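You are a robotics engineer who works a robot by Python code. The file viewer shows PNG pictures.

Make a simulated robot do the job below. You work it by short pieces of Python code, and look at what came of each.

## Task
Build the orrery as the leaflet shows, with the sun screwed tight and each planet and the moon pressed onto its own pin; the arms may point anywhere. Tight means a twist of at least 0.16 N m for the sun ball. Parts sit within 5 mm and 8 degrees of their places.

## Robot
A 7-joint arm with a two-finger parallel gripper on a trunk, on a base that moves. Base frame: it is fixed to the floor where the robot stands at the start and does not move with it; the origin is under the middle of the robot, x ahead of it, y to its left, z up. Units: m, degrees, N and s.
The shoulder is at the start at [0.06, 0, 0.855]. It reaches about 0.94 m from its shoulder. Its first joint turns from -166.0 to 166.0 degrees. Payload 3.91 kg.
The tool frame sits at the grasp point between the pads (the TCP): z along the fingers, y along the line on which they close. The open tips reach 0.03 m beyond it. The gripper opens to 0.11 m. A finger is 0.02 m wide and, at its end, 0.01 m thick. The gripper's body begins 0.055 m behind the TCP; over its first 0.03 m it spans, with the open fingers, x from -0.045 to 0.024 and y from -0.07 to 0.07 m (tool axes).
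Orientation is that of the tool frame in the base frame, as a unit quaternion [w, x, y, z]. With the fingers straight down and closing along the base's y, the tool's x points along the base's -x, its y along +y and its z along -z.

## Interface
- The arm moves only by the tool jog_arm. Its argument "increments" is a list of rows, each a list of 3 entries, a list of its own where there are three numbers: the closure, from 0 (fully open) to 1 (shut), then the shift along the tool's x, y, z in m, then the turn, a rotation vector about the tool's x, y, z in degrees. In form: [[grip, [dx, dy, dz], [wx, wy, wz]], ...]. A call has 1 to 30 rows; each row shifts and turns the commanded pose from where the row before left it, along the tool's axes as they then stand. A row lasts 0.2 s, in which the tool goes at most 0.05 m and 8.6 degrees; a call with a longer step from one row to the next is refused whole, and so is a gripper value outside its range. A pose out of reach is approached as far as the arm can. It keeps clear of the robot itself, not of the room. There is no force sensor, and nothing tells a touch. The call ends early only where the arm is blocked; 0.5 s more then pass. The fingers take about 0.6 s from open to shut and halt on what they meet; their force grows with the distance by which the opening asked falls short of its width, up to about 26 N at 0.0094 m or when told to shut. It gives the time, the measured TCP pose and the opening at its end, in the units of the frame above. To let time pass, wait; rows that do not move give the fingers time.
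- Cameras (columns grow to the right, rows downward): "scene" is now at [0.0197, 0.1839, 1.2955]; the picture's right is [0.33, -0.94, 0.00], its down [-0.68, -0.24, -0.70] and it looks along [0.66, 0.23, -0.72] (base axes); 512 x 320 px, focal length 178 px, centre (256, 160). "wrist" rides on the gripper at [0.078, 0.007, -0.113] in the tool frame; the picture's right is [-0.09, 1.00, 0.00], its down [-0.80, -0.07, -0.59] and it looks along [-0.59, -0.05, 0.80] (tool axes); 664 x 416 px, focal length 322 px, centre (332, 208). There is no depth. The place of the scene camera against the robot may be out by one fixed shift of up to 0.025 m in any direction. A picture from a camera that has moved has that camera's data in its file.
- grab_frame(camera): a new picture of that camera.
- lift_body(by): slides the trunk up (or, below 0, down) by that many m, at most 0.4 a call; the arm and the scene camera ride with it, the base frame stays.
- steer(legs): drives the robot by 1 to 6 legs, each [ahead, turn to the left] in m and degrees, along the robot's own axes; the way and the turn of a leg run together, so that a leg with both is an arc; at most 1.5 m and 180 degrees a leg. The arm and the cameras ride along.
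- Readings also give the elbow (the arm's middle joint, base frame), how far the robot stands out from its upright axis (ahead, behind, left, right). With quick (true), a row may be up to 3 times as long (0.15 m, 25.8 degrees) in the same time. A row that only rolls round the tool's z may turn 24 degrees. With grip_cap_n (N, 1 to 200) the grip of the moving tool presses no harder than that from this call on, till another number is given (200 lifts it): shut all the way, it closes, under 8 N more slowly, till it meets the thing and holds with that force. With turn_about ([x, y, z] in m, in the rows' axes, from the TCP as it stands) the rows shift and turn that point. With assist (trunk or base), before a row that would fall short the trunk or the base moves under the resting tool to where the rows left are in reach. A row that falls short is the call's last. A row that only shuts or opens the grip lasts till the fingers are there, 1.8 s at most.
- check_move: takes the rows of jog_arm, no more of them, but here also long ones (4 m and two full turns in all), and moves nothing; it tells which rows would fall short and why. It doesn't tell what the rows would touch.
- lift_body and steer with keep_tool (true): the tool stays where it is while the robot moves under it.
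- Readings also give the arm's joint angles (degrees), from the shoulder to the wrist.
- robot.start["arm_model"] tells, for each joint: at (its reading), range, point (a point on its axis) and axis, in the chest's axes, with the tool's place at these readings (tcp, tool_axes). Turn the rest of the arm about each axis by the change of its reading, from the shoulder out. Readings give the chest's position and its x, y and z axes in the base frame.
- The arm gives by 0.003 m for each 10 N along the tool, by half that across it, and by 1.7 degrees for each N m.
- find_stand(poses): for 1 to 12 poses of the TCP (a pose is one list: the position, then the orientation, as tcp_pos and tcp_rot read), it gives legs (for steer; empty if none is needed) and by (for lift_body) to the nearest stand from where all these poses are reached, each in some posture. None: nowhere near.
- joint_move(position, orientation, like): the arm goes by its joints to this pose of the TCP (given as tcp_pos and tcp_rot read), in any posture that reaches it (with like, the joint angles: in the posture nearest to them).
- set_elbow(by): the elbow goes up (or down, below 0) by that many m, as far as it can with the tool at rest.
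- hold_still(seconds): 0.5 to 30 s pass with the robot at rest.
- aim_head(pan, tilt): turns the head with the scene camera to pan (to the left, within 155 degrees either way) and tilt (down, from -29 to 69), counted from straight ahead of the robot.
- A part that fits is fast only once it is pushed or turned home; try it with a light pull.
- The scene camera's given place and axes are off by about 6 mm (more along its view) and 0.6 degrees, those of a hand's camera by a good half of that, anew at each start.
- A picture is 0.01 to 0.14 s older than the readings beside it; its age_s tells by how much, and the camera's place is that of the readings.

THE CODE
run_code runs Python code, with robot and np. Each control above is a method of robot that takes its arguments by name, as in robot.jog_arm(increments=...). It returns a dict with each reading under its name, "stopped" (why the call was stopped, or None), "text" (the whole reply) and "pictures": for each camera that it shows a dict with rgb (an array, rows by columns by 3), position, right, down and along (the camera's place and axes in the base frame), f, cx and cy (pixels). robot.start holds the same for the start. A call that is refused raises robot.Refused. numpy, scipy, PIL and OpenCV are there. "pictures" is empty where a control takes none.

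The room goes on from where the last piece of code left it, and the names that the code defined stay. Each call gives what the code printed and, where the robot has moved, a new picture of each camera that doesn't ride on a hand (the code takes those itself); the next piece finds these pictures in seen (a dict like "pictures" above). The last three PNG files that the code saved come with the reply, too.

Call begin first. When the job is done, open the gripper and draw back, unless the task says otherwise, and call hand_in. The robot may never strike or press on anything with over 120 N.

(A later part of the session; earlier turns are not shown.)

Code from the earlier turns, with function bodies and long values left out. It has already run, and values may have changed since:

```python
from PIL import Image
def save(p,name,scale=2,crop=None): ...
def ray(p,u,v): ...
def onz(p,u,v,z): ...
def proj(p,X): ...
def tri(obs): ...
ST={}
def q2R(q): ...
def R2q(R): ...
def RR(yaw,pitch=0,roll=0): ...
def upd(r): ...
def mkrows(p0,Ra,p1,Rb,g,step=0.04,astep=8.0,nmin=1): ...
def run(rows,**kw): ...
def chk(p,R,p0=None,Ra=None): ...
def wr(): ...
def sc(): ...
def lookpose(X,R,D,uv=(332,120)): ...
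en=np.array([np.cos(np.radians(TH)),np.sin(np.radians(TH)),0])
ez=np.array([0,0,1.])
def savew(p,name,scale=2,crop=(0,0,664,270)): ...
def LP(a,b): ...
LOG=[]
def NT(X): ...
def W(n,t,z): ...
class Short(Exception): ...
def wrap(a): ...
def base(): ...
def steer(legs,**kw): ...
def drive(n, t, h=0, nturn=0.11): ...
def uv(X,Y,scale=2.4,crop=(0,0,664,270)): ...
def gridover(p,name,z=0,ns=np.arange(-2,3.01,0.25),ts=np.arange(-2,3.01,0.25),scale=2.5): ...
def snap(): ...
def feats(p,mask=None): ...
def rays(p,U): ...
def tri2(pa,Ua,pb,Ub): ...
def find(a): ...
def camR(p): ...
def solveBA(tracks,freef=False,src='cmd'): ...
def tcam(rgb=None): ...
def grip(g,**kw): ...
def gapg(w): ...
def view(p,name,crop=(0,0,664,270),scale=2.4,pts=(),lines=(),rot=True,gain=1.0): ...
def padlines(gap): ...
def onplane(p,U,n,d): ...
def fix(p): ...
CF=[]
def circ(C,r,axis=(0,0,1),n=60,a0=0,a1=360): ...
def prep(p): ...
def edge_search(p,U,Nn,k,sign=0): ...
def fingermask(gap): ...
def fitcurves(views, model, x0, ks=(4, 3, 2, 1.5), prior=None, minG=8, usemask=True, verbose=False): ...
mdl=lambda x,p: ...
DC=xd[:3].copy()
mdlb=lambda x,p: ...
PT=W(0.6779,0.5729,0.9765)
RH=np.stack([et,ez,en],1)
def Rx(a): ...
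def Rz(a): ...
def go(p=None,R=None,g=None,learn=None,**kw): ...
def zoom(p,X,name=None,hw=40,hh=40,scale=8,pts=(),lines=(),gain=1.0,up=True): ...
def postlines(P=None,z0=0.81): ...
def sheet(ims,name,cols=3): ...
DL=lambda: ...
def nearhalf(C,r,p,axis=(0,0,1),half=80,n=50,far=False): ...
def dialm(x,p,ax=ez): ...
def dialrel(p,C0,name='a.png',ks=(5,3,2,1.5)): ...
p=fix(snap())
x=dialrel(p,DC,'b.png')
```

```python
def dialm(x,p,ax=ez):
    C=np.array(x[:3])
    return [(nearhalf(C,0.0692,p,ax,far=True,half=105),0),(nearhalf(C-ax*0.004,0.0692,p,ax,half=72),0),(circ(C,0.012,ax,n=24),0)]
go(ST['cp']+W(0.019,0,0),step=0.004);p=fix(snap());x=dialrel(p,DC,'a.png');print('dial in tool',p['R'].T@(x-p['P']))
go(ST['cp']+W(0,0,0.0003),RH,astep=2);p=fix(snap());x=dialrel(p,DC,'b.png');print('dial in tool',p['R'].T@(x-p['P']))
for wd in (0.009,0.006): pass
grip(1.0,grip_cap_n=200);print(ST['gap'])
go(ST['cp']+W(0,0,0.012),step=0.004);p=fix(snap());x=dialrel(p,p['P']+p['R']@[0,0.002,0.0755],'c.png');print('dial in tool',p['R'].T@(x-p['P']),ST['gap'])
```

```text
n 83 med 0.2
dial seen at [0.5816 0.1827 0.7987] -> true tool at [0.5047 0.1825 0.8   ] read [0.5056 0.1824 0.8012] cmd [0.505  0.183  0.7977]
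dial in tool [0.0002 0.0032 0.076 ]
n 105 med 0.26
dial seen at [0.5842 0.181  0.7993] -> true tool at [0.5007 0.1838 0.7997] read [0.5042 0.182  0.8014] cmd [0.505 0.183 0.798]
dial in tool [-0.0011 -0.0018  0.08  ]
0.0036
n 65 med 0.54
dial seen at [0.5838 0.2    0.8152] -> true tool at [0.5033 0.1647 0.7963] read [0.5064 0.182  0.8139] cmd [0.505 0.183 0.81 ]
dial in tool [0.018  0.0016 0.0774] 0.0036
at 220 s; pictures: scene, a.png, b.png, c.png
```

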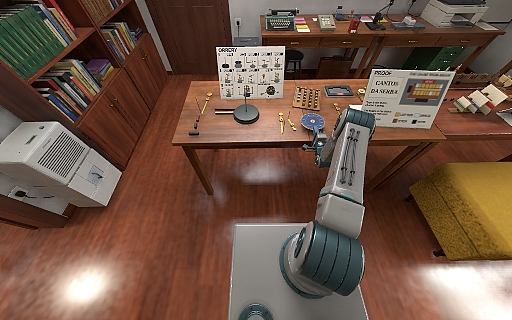

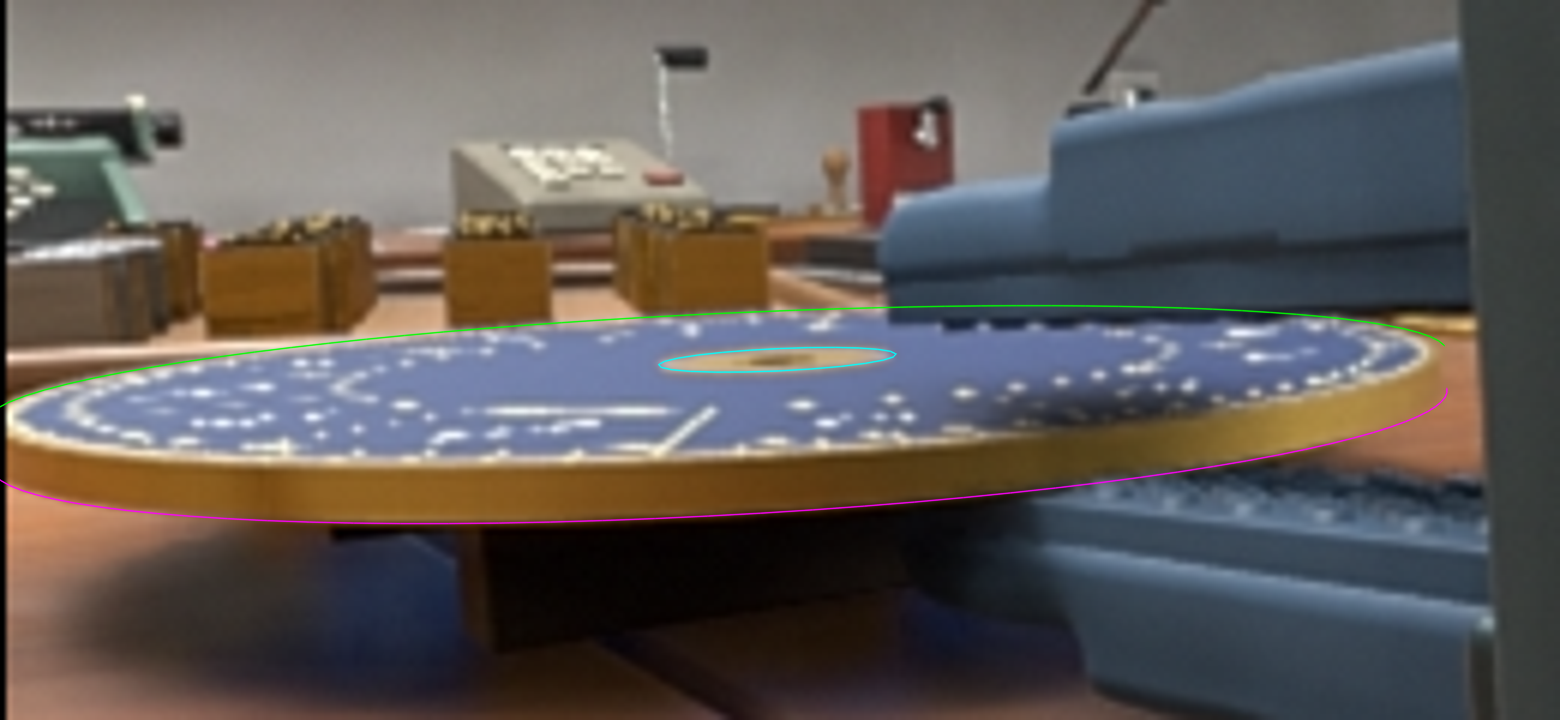

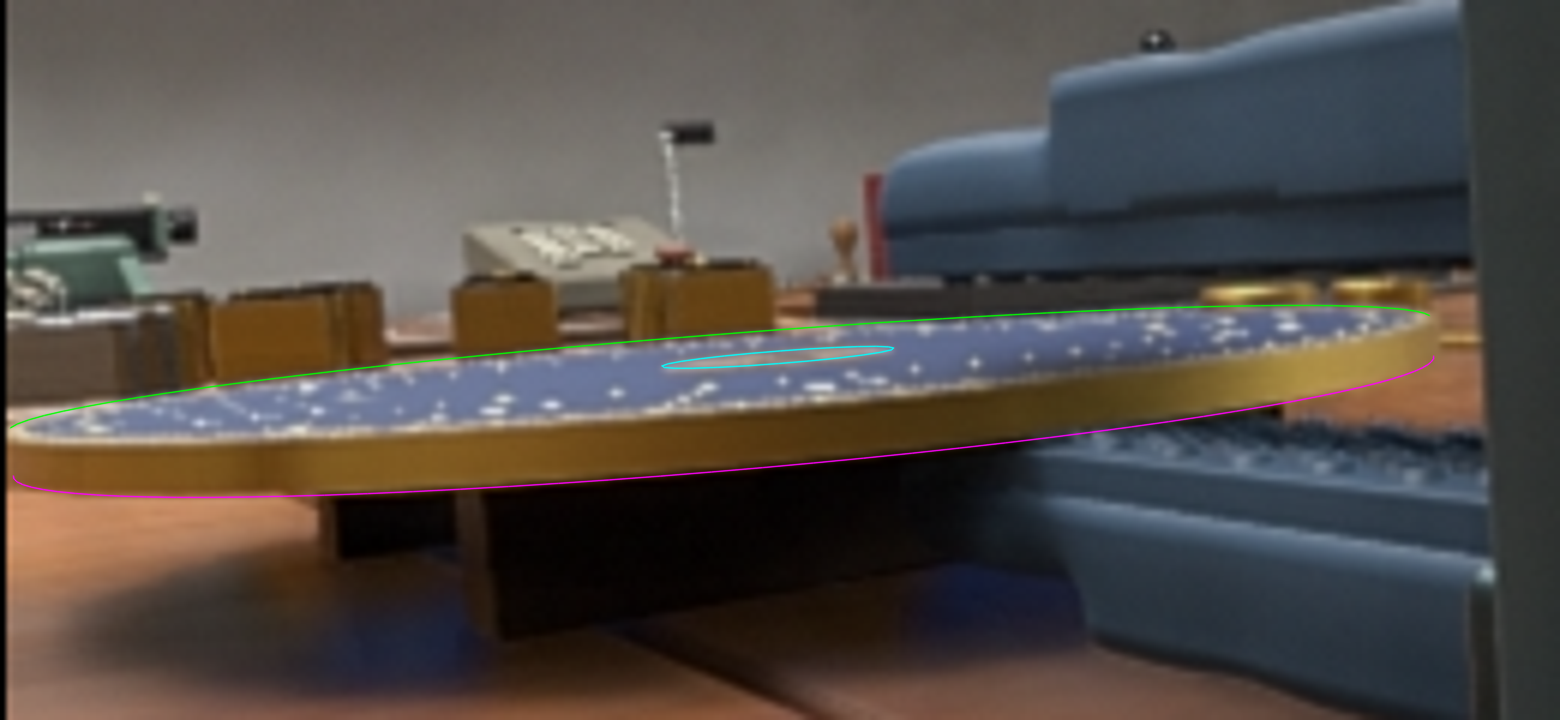

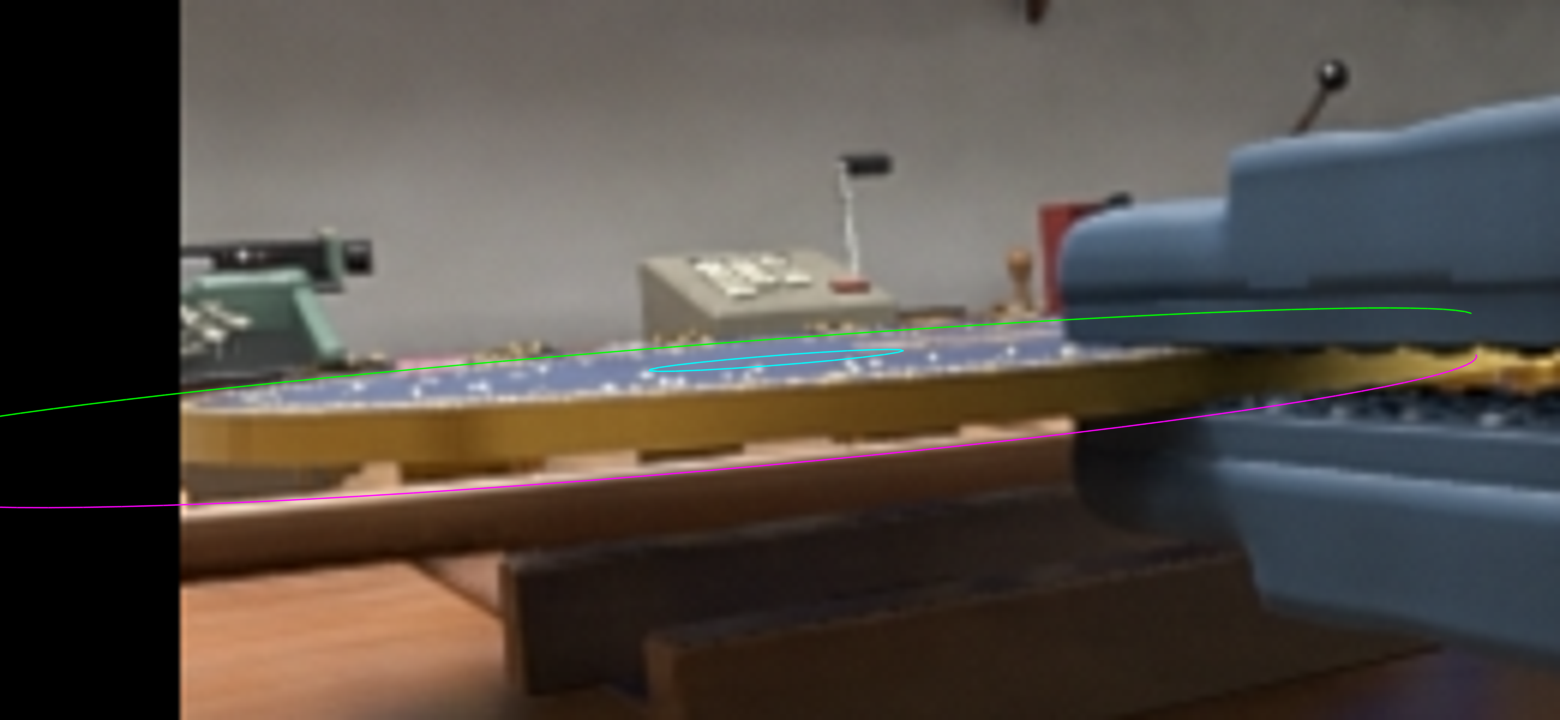

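```python
xr=fitcurves(CF,lambda x,p:[(nearhalf(np.array([DC[0],DC[1],DC[2]]),x[0],p,far=True,half=80),0)],[0.0697],ks=(1.0,0.8),verbose=True);print(xr)
q=CF[0];zoom(q,DC+en*0.069,'b.png',hw=50,hh=20,scale=14,lines=[circ(DC,0.0692,n=200),circ(DC,0.070,n=200)],up=False)
go(W(0.505,0.183,0.90),step=0.02);go(W(0.48,0.183,1.03),step=0.025)
p=fix(snap());DH=p
def toolview(p):
    q=tcam(p['rgb']);q['gap']=p['gap'];return q
ay=np.array([0,1.,0])
def dl(C,r=0.0692): return [circ(C,r,ay,n=200),circ(C-ay*0.004,r,ay,n=200),circ(C,0.012,ay)]
def showdial(p,C,name,extra=()):
    q=toolview(p)
    a=view(q,None,crop=(270,0,390,260),scale=6,lines=[proj(q,l) for l in dl(C)]+list(extra),gain=1.2)
    b=view(q,None,crop=(270,0,390,260),scale=6,gain=1.2)
    Image.fromarray(np.vstack([np.rot90(a,-1)[150:600],np.rot90(b,-1)[150:600]])).save(name)
showdial(p,np.array([0.0002,0.002,0.076]),'a.png');print(ST['gap'])
```

```text
n 764 med 0.19
[0.0696]
0.0036
at 223 s; pictures: scene, b.png, a.png
```

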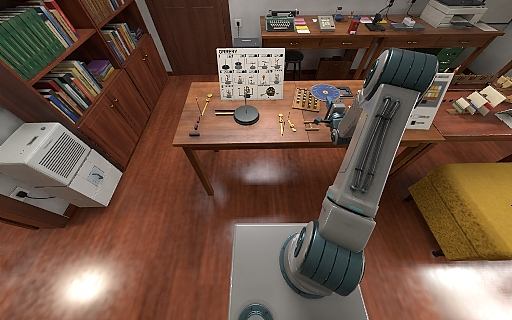

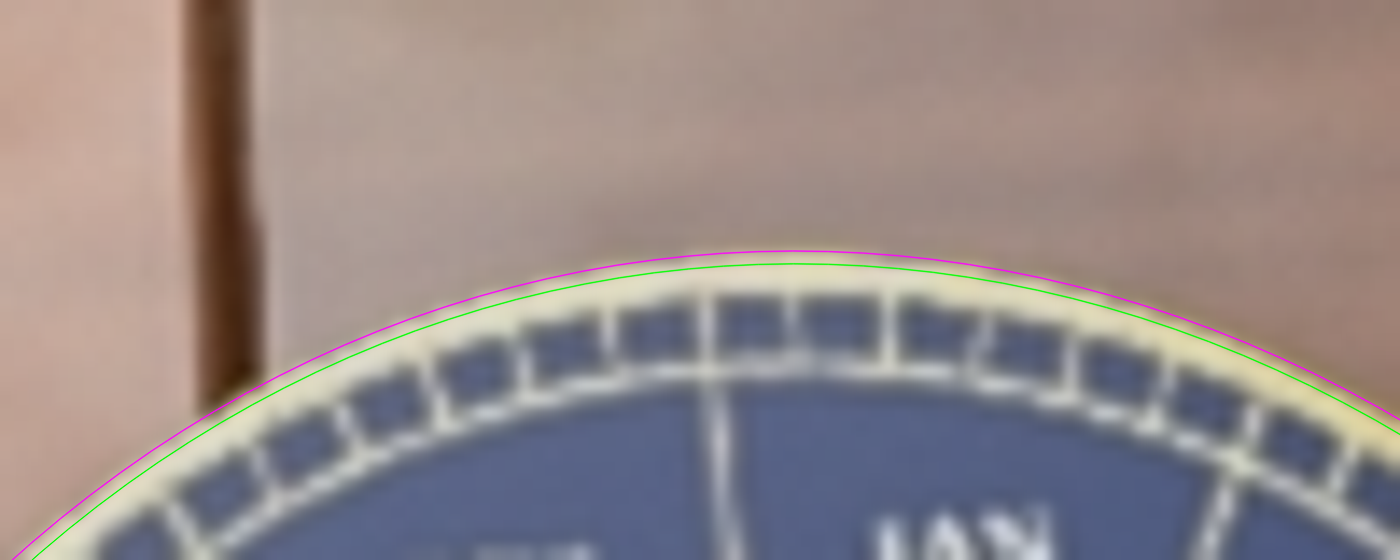

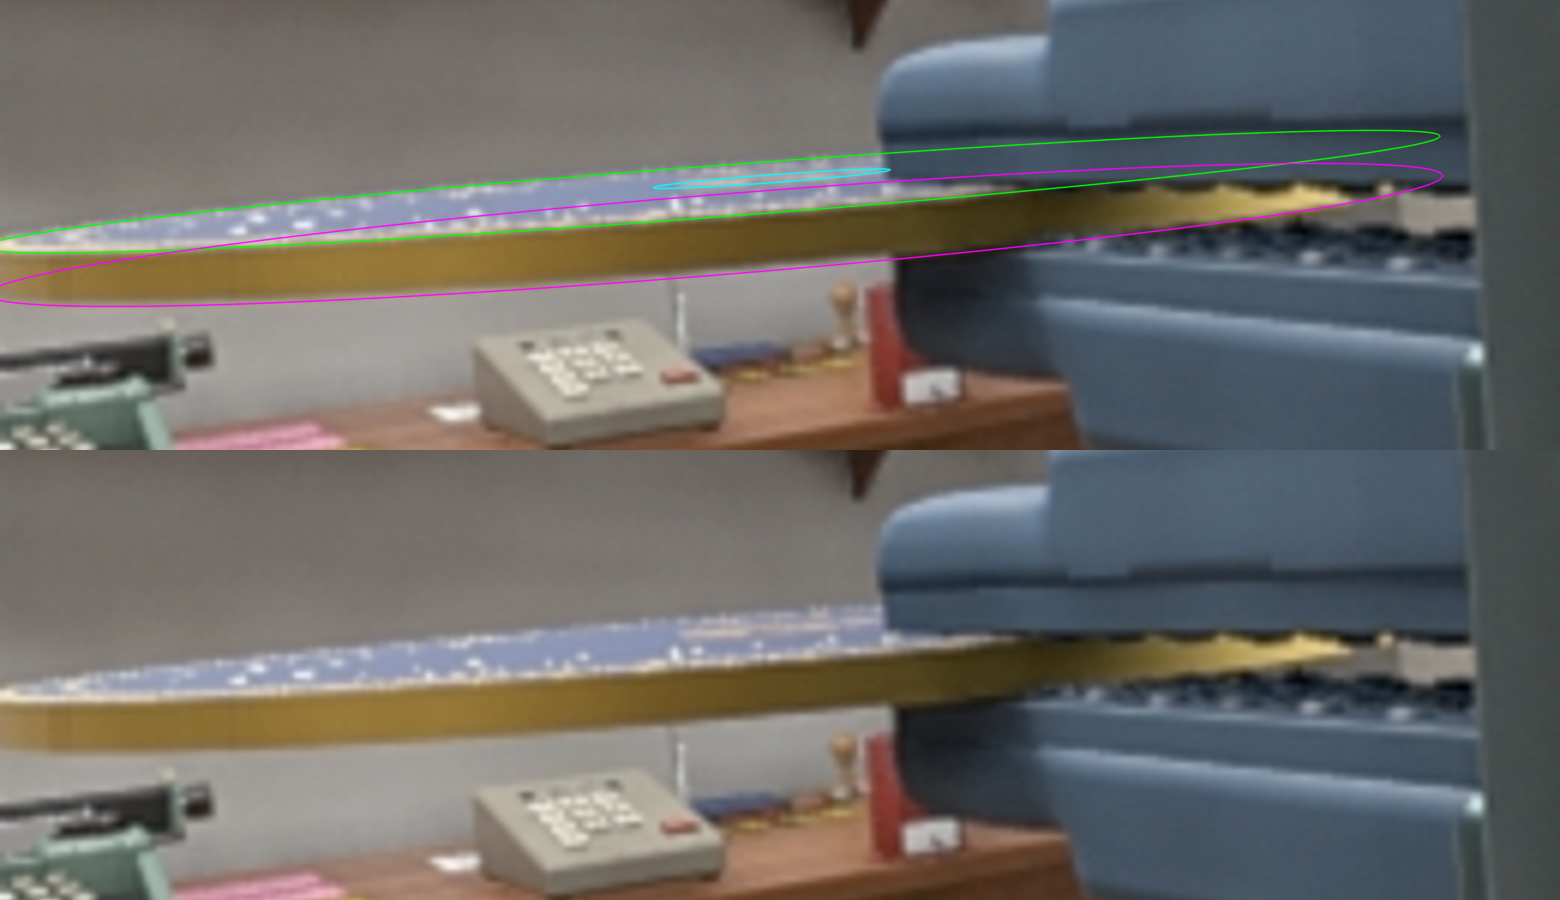

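```python
HD=np.array([0.0001,-0.002,0.0757]) # hole, underside, in tool
def tcp_for(H,X,R): return np.array(X)-R@H
Pp=tcp_for(HD,PT,RH);print(NT(Pp))
go(Pp+W(-0.06,-0.1,0.05),step=0.025);go(Pp+W(0,0,0.03),step=0.02,verbose=True);a1=fix(snap())
go(Pp+W(0,0,0.012),step=0.005,verbose=True);p=fix(snap())
def showins(p,name):
    X=p['P']+p['R']@HD
    L=postlines()+[(circ(X,0.0042),(255,0,0)),(circ(X+[0,0,0.004],0.012),(255,255,0))]
    return np.hstack([zoom(p,X-[0,0,0.008],hw=36,hh=40,scale=10,lines=L),zoom(p,X-[0,0,0.008],hw=36,hh=40,scale=10)])
Image.fromarray(showins(p,0)).save('a.png');print(NT(p['P']+p['R']@HD-PT),NT(a1['P']+a1['R']@HD-PT))
```

```text
[0.6022 0.5728 0.9785]
err [-0.002   0.0014  0.0023] [ 0.0244 -0.0243  0.08  ]
err [-0.0022  0.0017  0.0018] [-0.0899 -0.0451 -0.0389]
[-0.0005  0.0024  0.0141] [-0.0005  0.0021  0.0326]
at 229 s; pictures: scene, a.png
```

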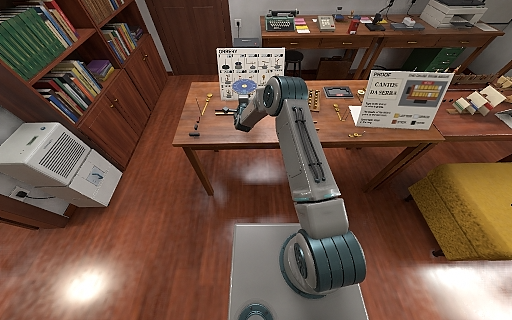

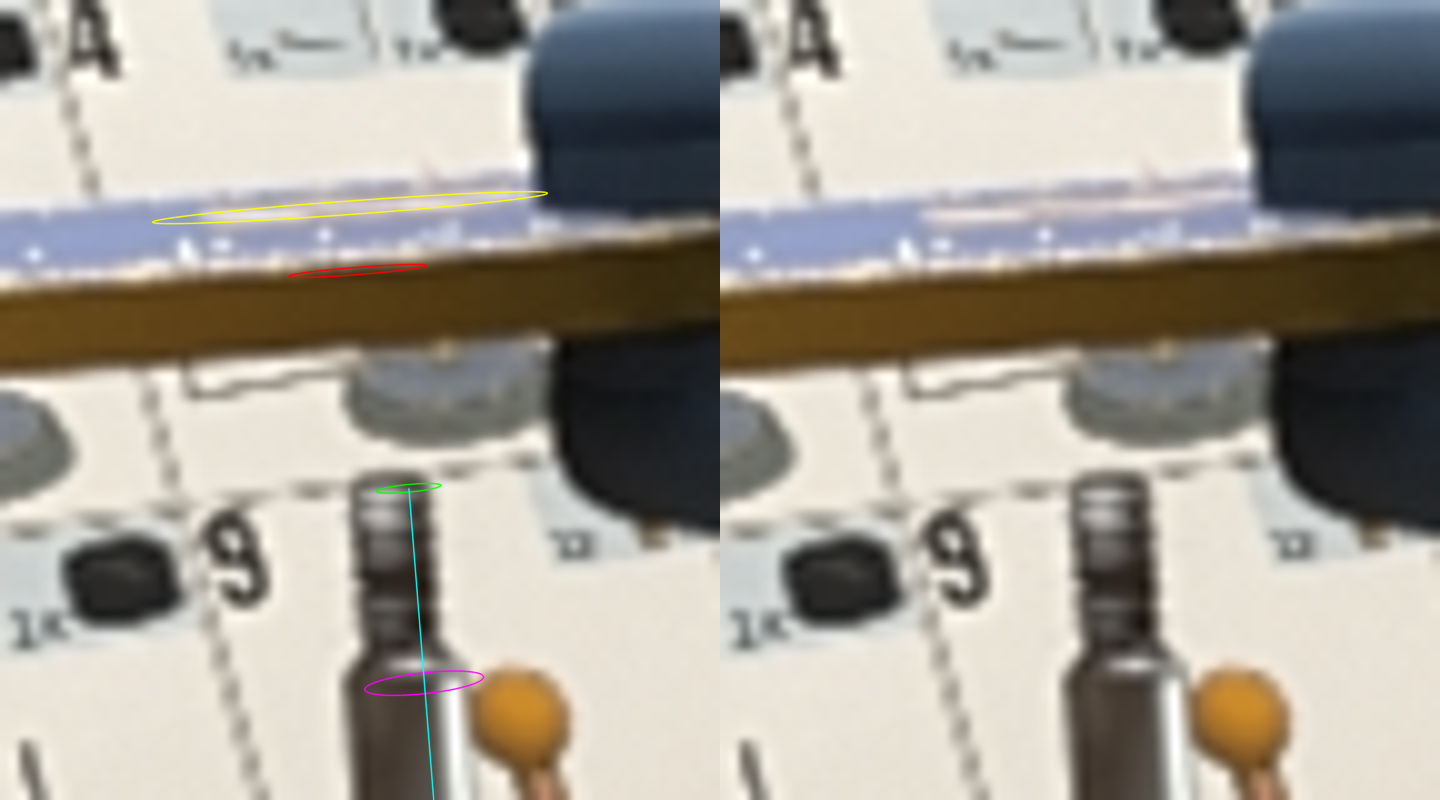

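```python
def strip(p,crop=(300,0,375,150),scale=5): return np.rot90(view(toolview(p),None,crop=crop,scale=scale),-1)
ims=[];ref=p
def dtilt(p,ref):
    # vertical shift of the dial's far end in the picture (px)
    out=[]
    for v in (15,70,130):
        a=p['rgb'][v-8:v+8].astype(float).mean(0);b=ref['rgb'][v-8:v+8].astype(float).mean(0)
        u=int(proj(tcam(),np.array([0,0,0.03]))[0]); 
        sa=(a[:,2]-a[:,0]);sb=(b[:,2]-b[:,0]);w=np.arange(664)
        m=(w>315)&(w<370)
        ca=np.clip(sa,0,None)*m;cb=np.clip(sb,0,None)*m
        out.append(round(((ca*w).sum()/ca.sum()-(cb*w).sum()/cb.sum()),2))
    return out
for dz in (0.010,0.002,0.0015,0.0015):
    go(ST['cp']+W(0,-0.0003 if dz>0.005 else 0,-dz),step=0.003);p=fix(snap());ims.append(strip(p))
    print(NT(p['P']+p['R']@HD-PT),NT(ST['cp']+RH@HD-PT),dtilt(p,ref),ST['gap'])
sheet(ims,'a.png',2)
```

```text
[ 0.0002 -0.0006  0.0042] [ 0.     -0.0003  0.002 ] [np.float64(1.77), np.float64(0.94), np.float64(1.04)] 0.0036
[-0.0009 -0.0001  0.002 ] [ 0.     -0.0003  0.    ] [np.float64(2.9), np.float64(1.05), np.float64(1.09)] 0.0036
[-0.0004  0.0002  0.0015] [ 0.     -0.0003 -0.0015] [np.float64(3.02), np.float64(1.11), np.float64(1.34)] 0.0036
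[ 0.0004  0.0002 -0.0023] [ 0.     -0.0003 -0.003 ] [np.float64(4.56), np.float64(1.49), np.float64(1.59)] 0.0036
at 232 s; pictures: scene, a.png
```

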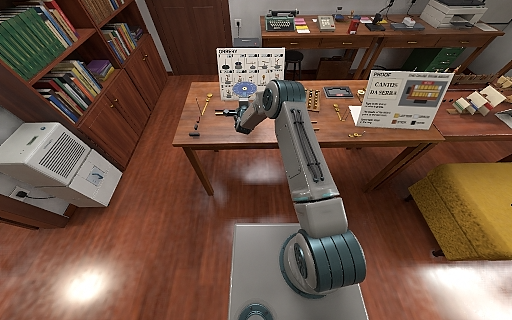

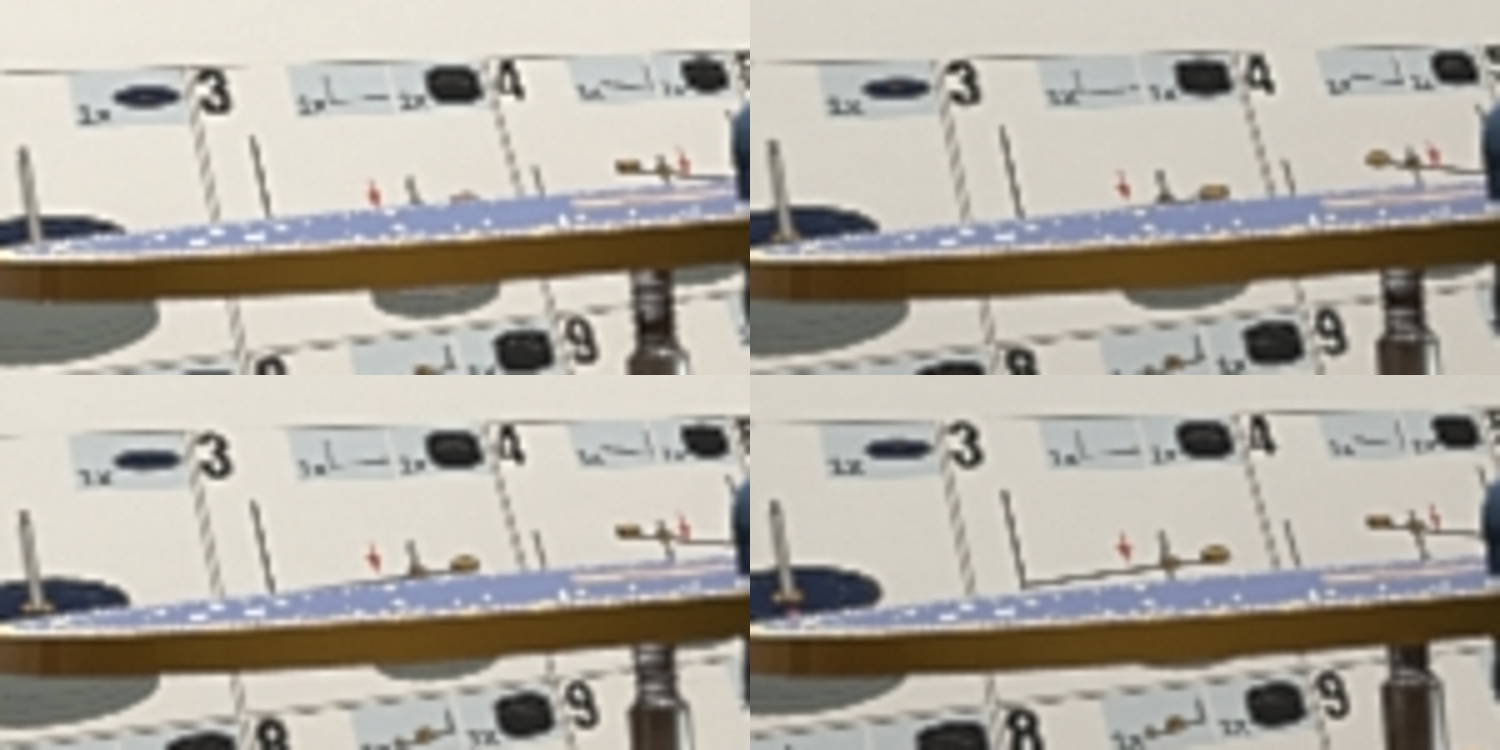

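```python
ims=[]
for dz in (0.002,0.002,0.002,0.002):
    go(ST['cp']+W(0,0,-dz),step=0.003);p=fix(snap());ims.append(strip(p))
    print(NT(p['P']+p['R']@HD-PT),NT(ST['cp']+RH@HD-PT),ST['gap'])
sheet(ims,'a.png',2)
```

```text
[ 0.0016  0.     -0.0023] [ 0.     -0.0003 -0.005 ] 0.0036
[ 0.0003  0.0008 -0.0046] [ 0.     -0.0003 -0.007 ] 0.0036
[ 0.0002 -0.     -0.007 ] [ 0.     -0.0003 -0.009 ] 0.0036
[ 0.0014  0.0005 -0.0089] [ 0.     -0.0003 -0.011 ] 0.0036
at 234 s; pictures: scene, a.png
```

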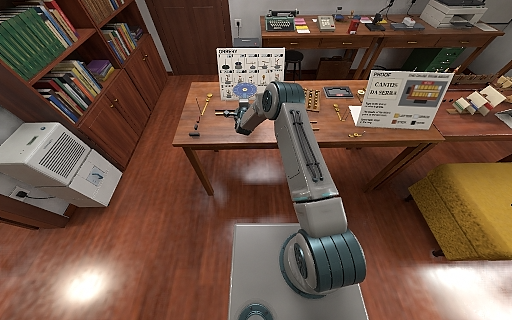

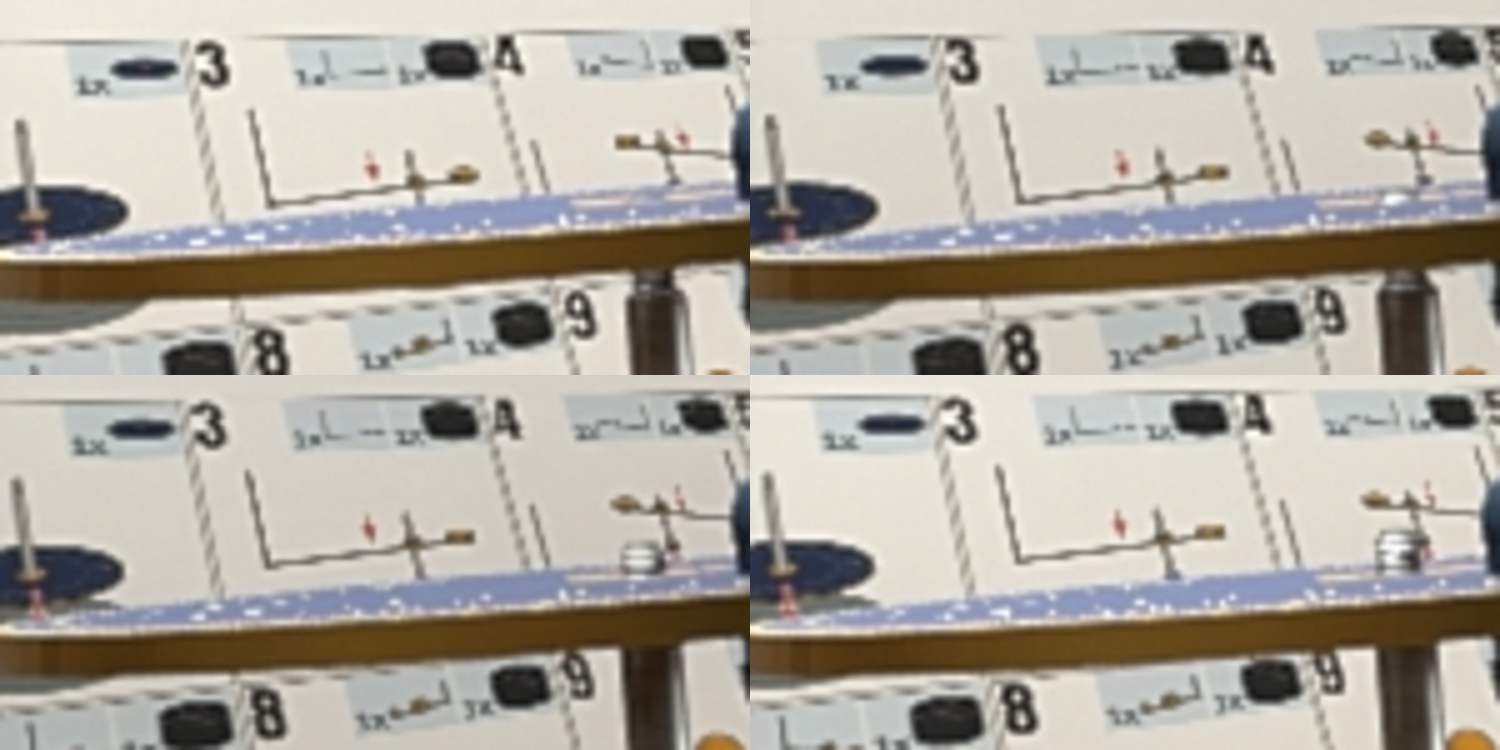

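```python
ims=[]
for dz in (0.002,0.002,0.002,0.003):
    go(ST['cp']+W(0,0,-dz),step=0.003);p=fix(snap());ims.append(strip(p))
    print(NT(p['P']+p['R']@HD-PT),NT(ST['cp']+RH@HD-PT),ST['gap'],LOG[-1][3])
sheet(ims,'a.png',2)
```

```text
[-0.0005  0.0011 -0.0111] [ 0.     -0.0003 -0.013 ] 0.0036 [-0.0899 -0.0451 -0.0389]
[-0.0005  0.0006 -0.0124] [ 0.     -0.0003 -0.015 ] 0.0036 [ 0.0462 -0.4265 -0.1064]
[-0.0007 -0.0002 -0.0157] [ 0.     -0.0003 -0.017 ] 0.0036 [-0.0452  0.0224 -0.1065]
[-0.0008 -0.0001 -0.0184] [ 0.     -0.0003 -0.02  ] 0.0036 [-0.1347 -0.1127 -0.331 ]
at 236 s; pictures: scene, a.png
```

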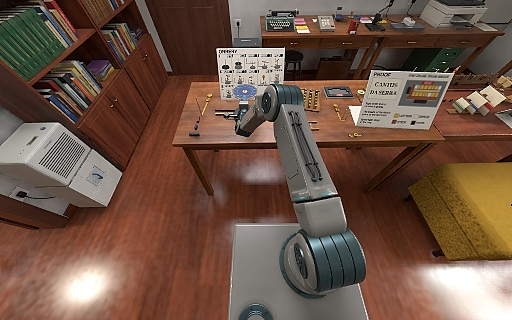

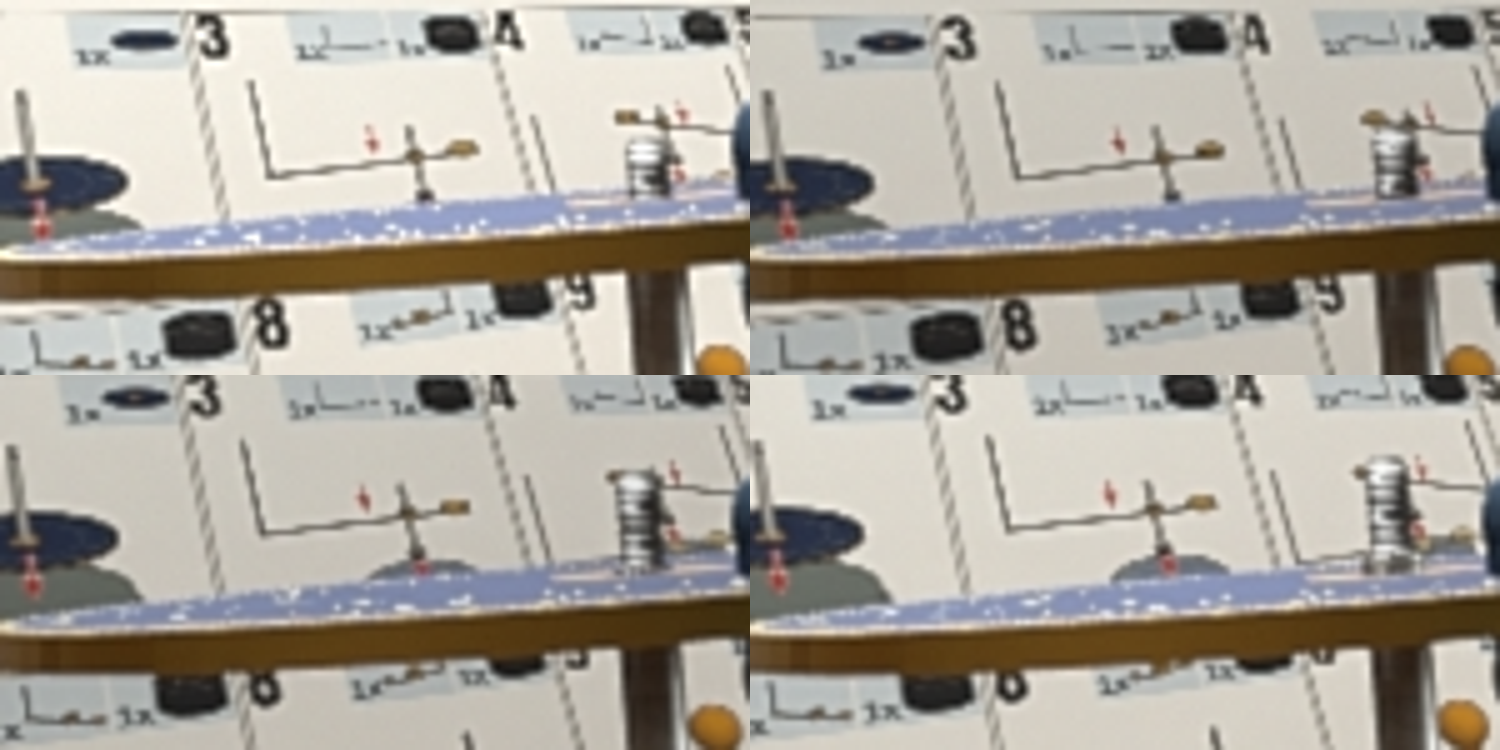

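```python
ims=[]
for dz in (0.02,0.04,0.03):
    go(ST['cp']+W(0,0,-dz),step=0.005,learn=False);p=fix(snap());ims.append(strip(p))
    print(NT(p['P']+p['R']@HD-PT),NT(ST['cp']+RH@HD-PT),ST['gap'],LOG[-1][3],NT(p['P']))
sheet(ims,'a.png',2)
q=toolview(p)
L=[proj(q,np.array([[0.024,y,-0.055],[0.024,y,-0.12]])) for y in (-0.06,-0.05,0.05,0.06)]
view(q,'b.png',crop=(0,0,664,416),scale=2,lines=L,rot=False,gain=1.3)
```

```text
[-0.0012  0.0006 -0.0392] [ 0.     -0.0003 -0.04  ] 0.0036 [-0.1128  0.0673  0.2086] [0.601  0.5732 0.9395]
[-0.001  -0.0008 -0.0777] [ 0.     -0.0003 -0.08  ] 0.0036 [-0.1127  0.0672  0.0733] [0.6012 0.5719 0.901 ]
[-0.0015 -0.0008 -0.1093] [ 0.     -0.0003 -0.11  ] 0.0036 [-0.225   0.0444 -0.0389] [0.6007 0.572  0.8694]
at 242 s; pictures: scene, a.png, b.png
```

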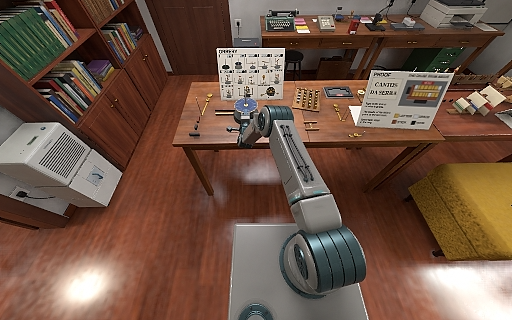

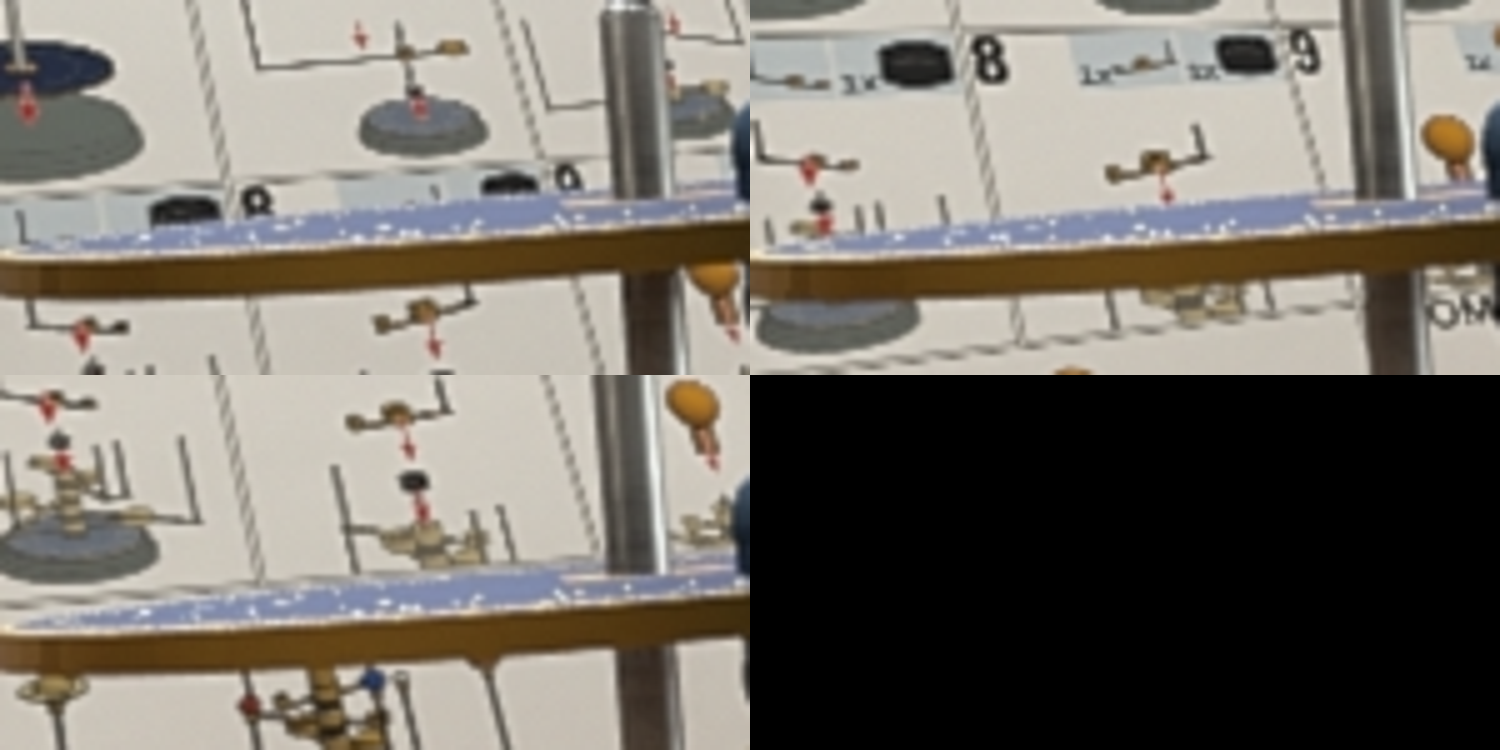

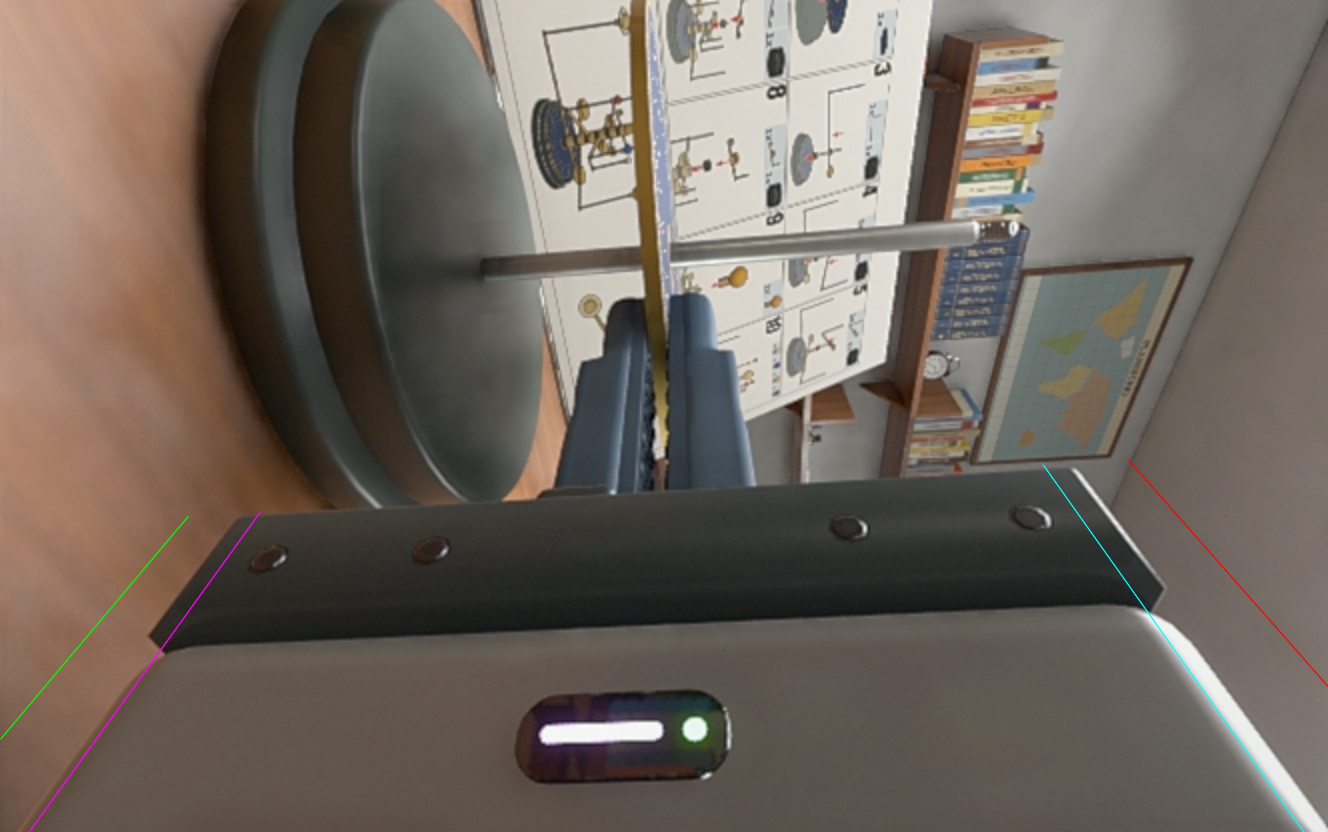

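```python
go(ST['cp']+W(0,0,-0.029),step=0.004,learn=False);p=fix(snap());print(NT(p['P']),LOG[-1][2:],ST['q'])
def big(p,name=None,scale=2.4): 
    a=np.rot90(view(toolview(p),None,crop=(130,0,450,260),scale=scale,gain=1.2),-1)
    if name: Image.fromarray(a).save(name)
    return a
ims=[big(p)]
rows=[[gapg(w),[0,0,0],[0,0,0]] for w in np.arange(0.004,0.0201,0.004)]
run(rows);ST['g']=rows[-1][0];print(ST['gap']);ims.append(big(fix(snap())))
rows=[[gapg(w),[0,0,0],[0,0,0]] for w in np.arange(0.024,0.0321,0.004)]
run(rows);ST['g']=rows[-1][0];print(ST['gap']);ims.append(big(fix(snap())))
sheet(ims,'a.png',3)
```

```text
[0.6011 0.5732 0.8421] (array([-0.0013, -0.0002,  0.0028]), array([-0.1128,  0.0672, -0.1513])) [-12.2, 84.5, 13.6, 69.4, 13.2, -67.1, 70.9]
0.0205
0.0323
at 247 s; pictures: scene, a.png
```

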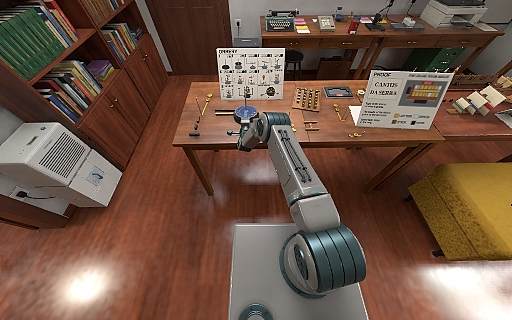

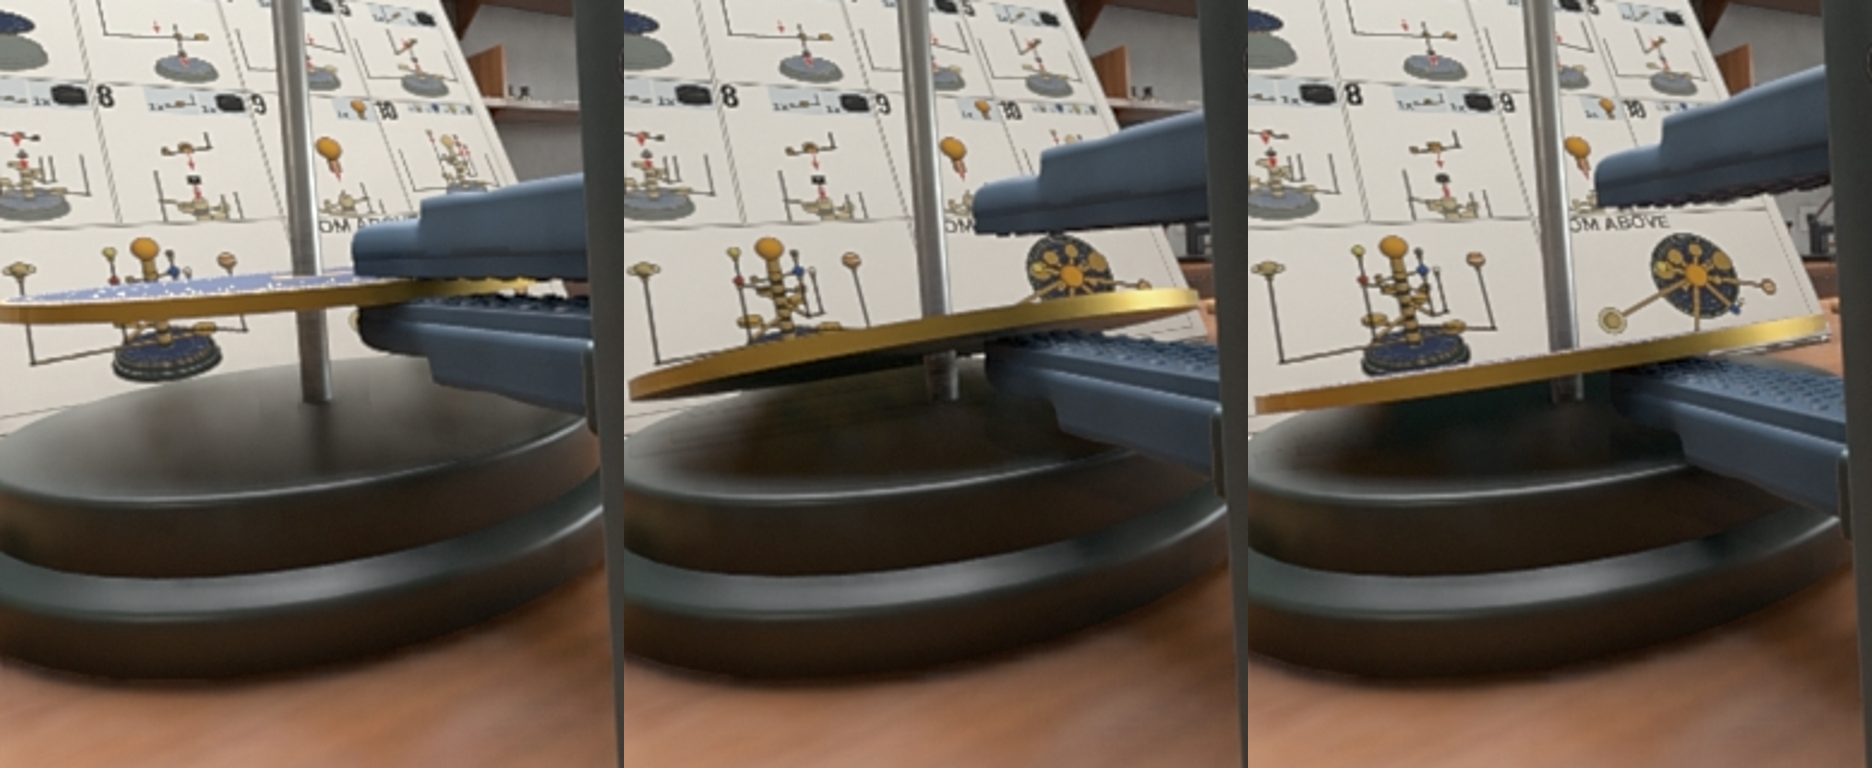

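```python
grip(gapg(0.038))
go(ST['cp']+W(-0.015,0,0),step=0.003,learn=False);ims=[big(fix(snap()))]
go(ST['cp']+W(-0.02,0,0),step=0.003,learn=False);ims.append(big(fix(snap())))
go(ST['cp']+W(-0.03,0,0.03),step=0.01,learn=False);p=fix(snap());ims.append(big(p))
sheet(ims,'a.png',3)
ZB=0.807
zoom(p,[PT[0],PT[1],0.85],'b.png',hw=130,hh=90,scale=5,lines=postlines()+[circ([PT[0],PT[1],ZB+0.004],0.0697,n=100)])
```

```text
at 253 s; pictures: scene, a.png, b.png
```

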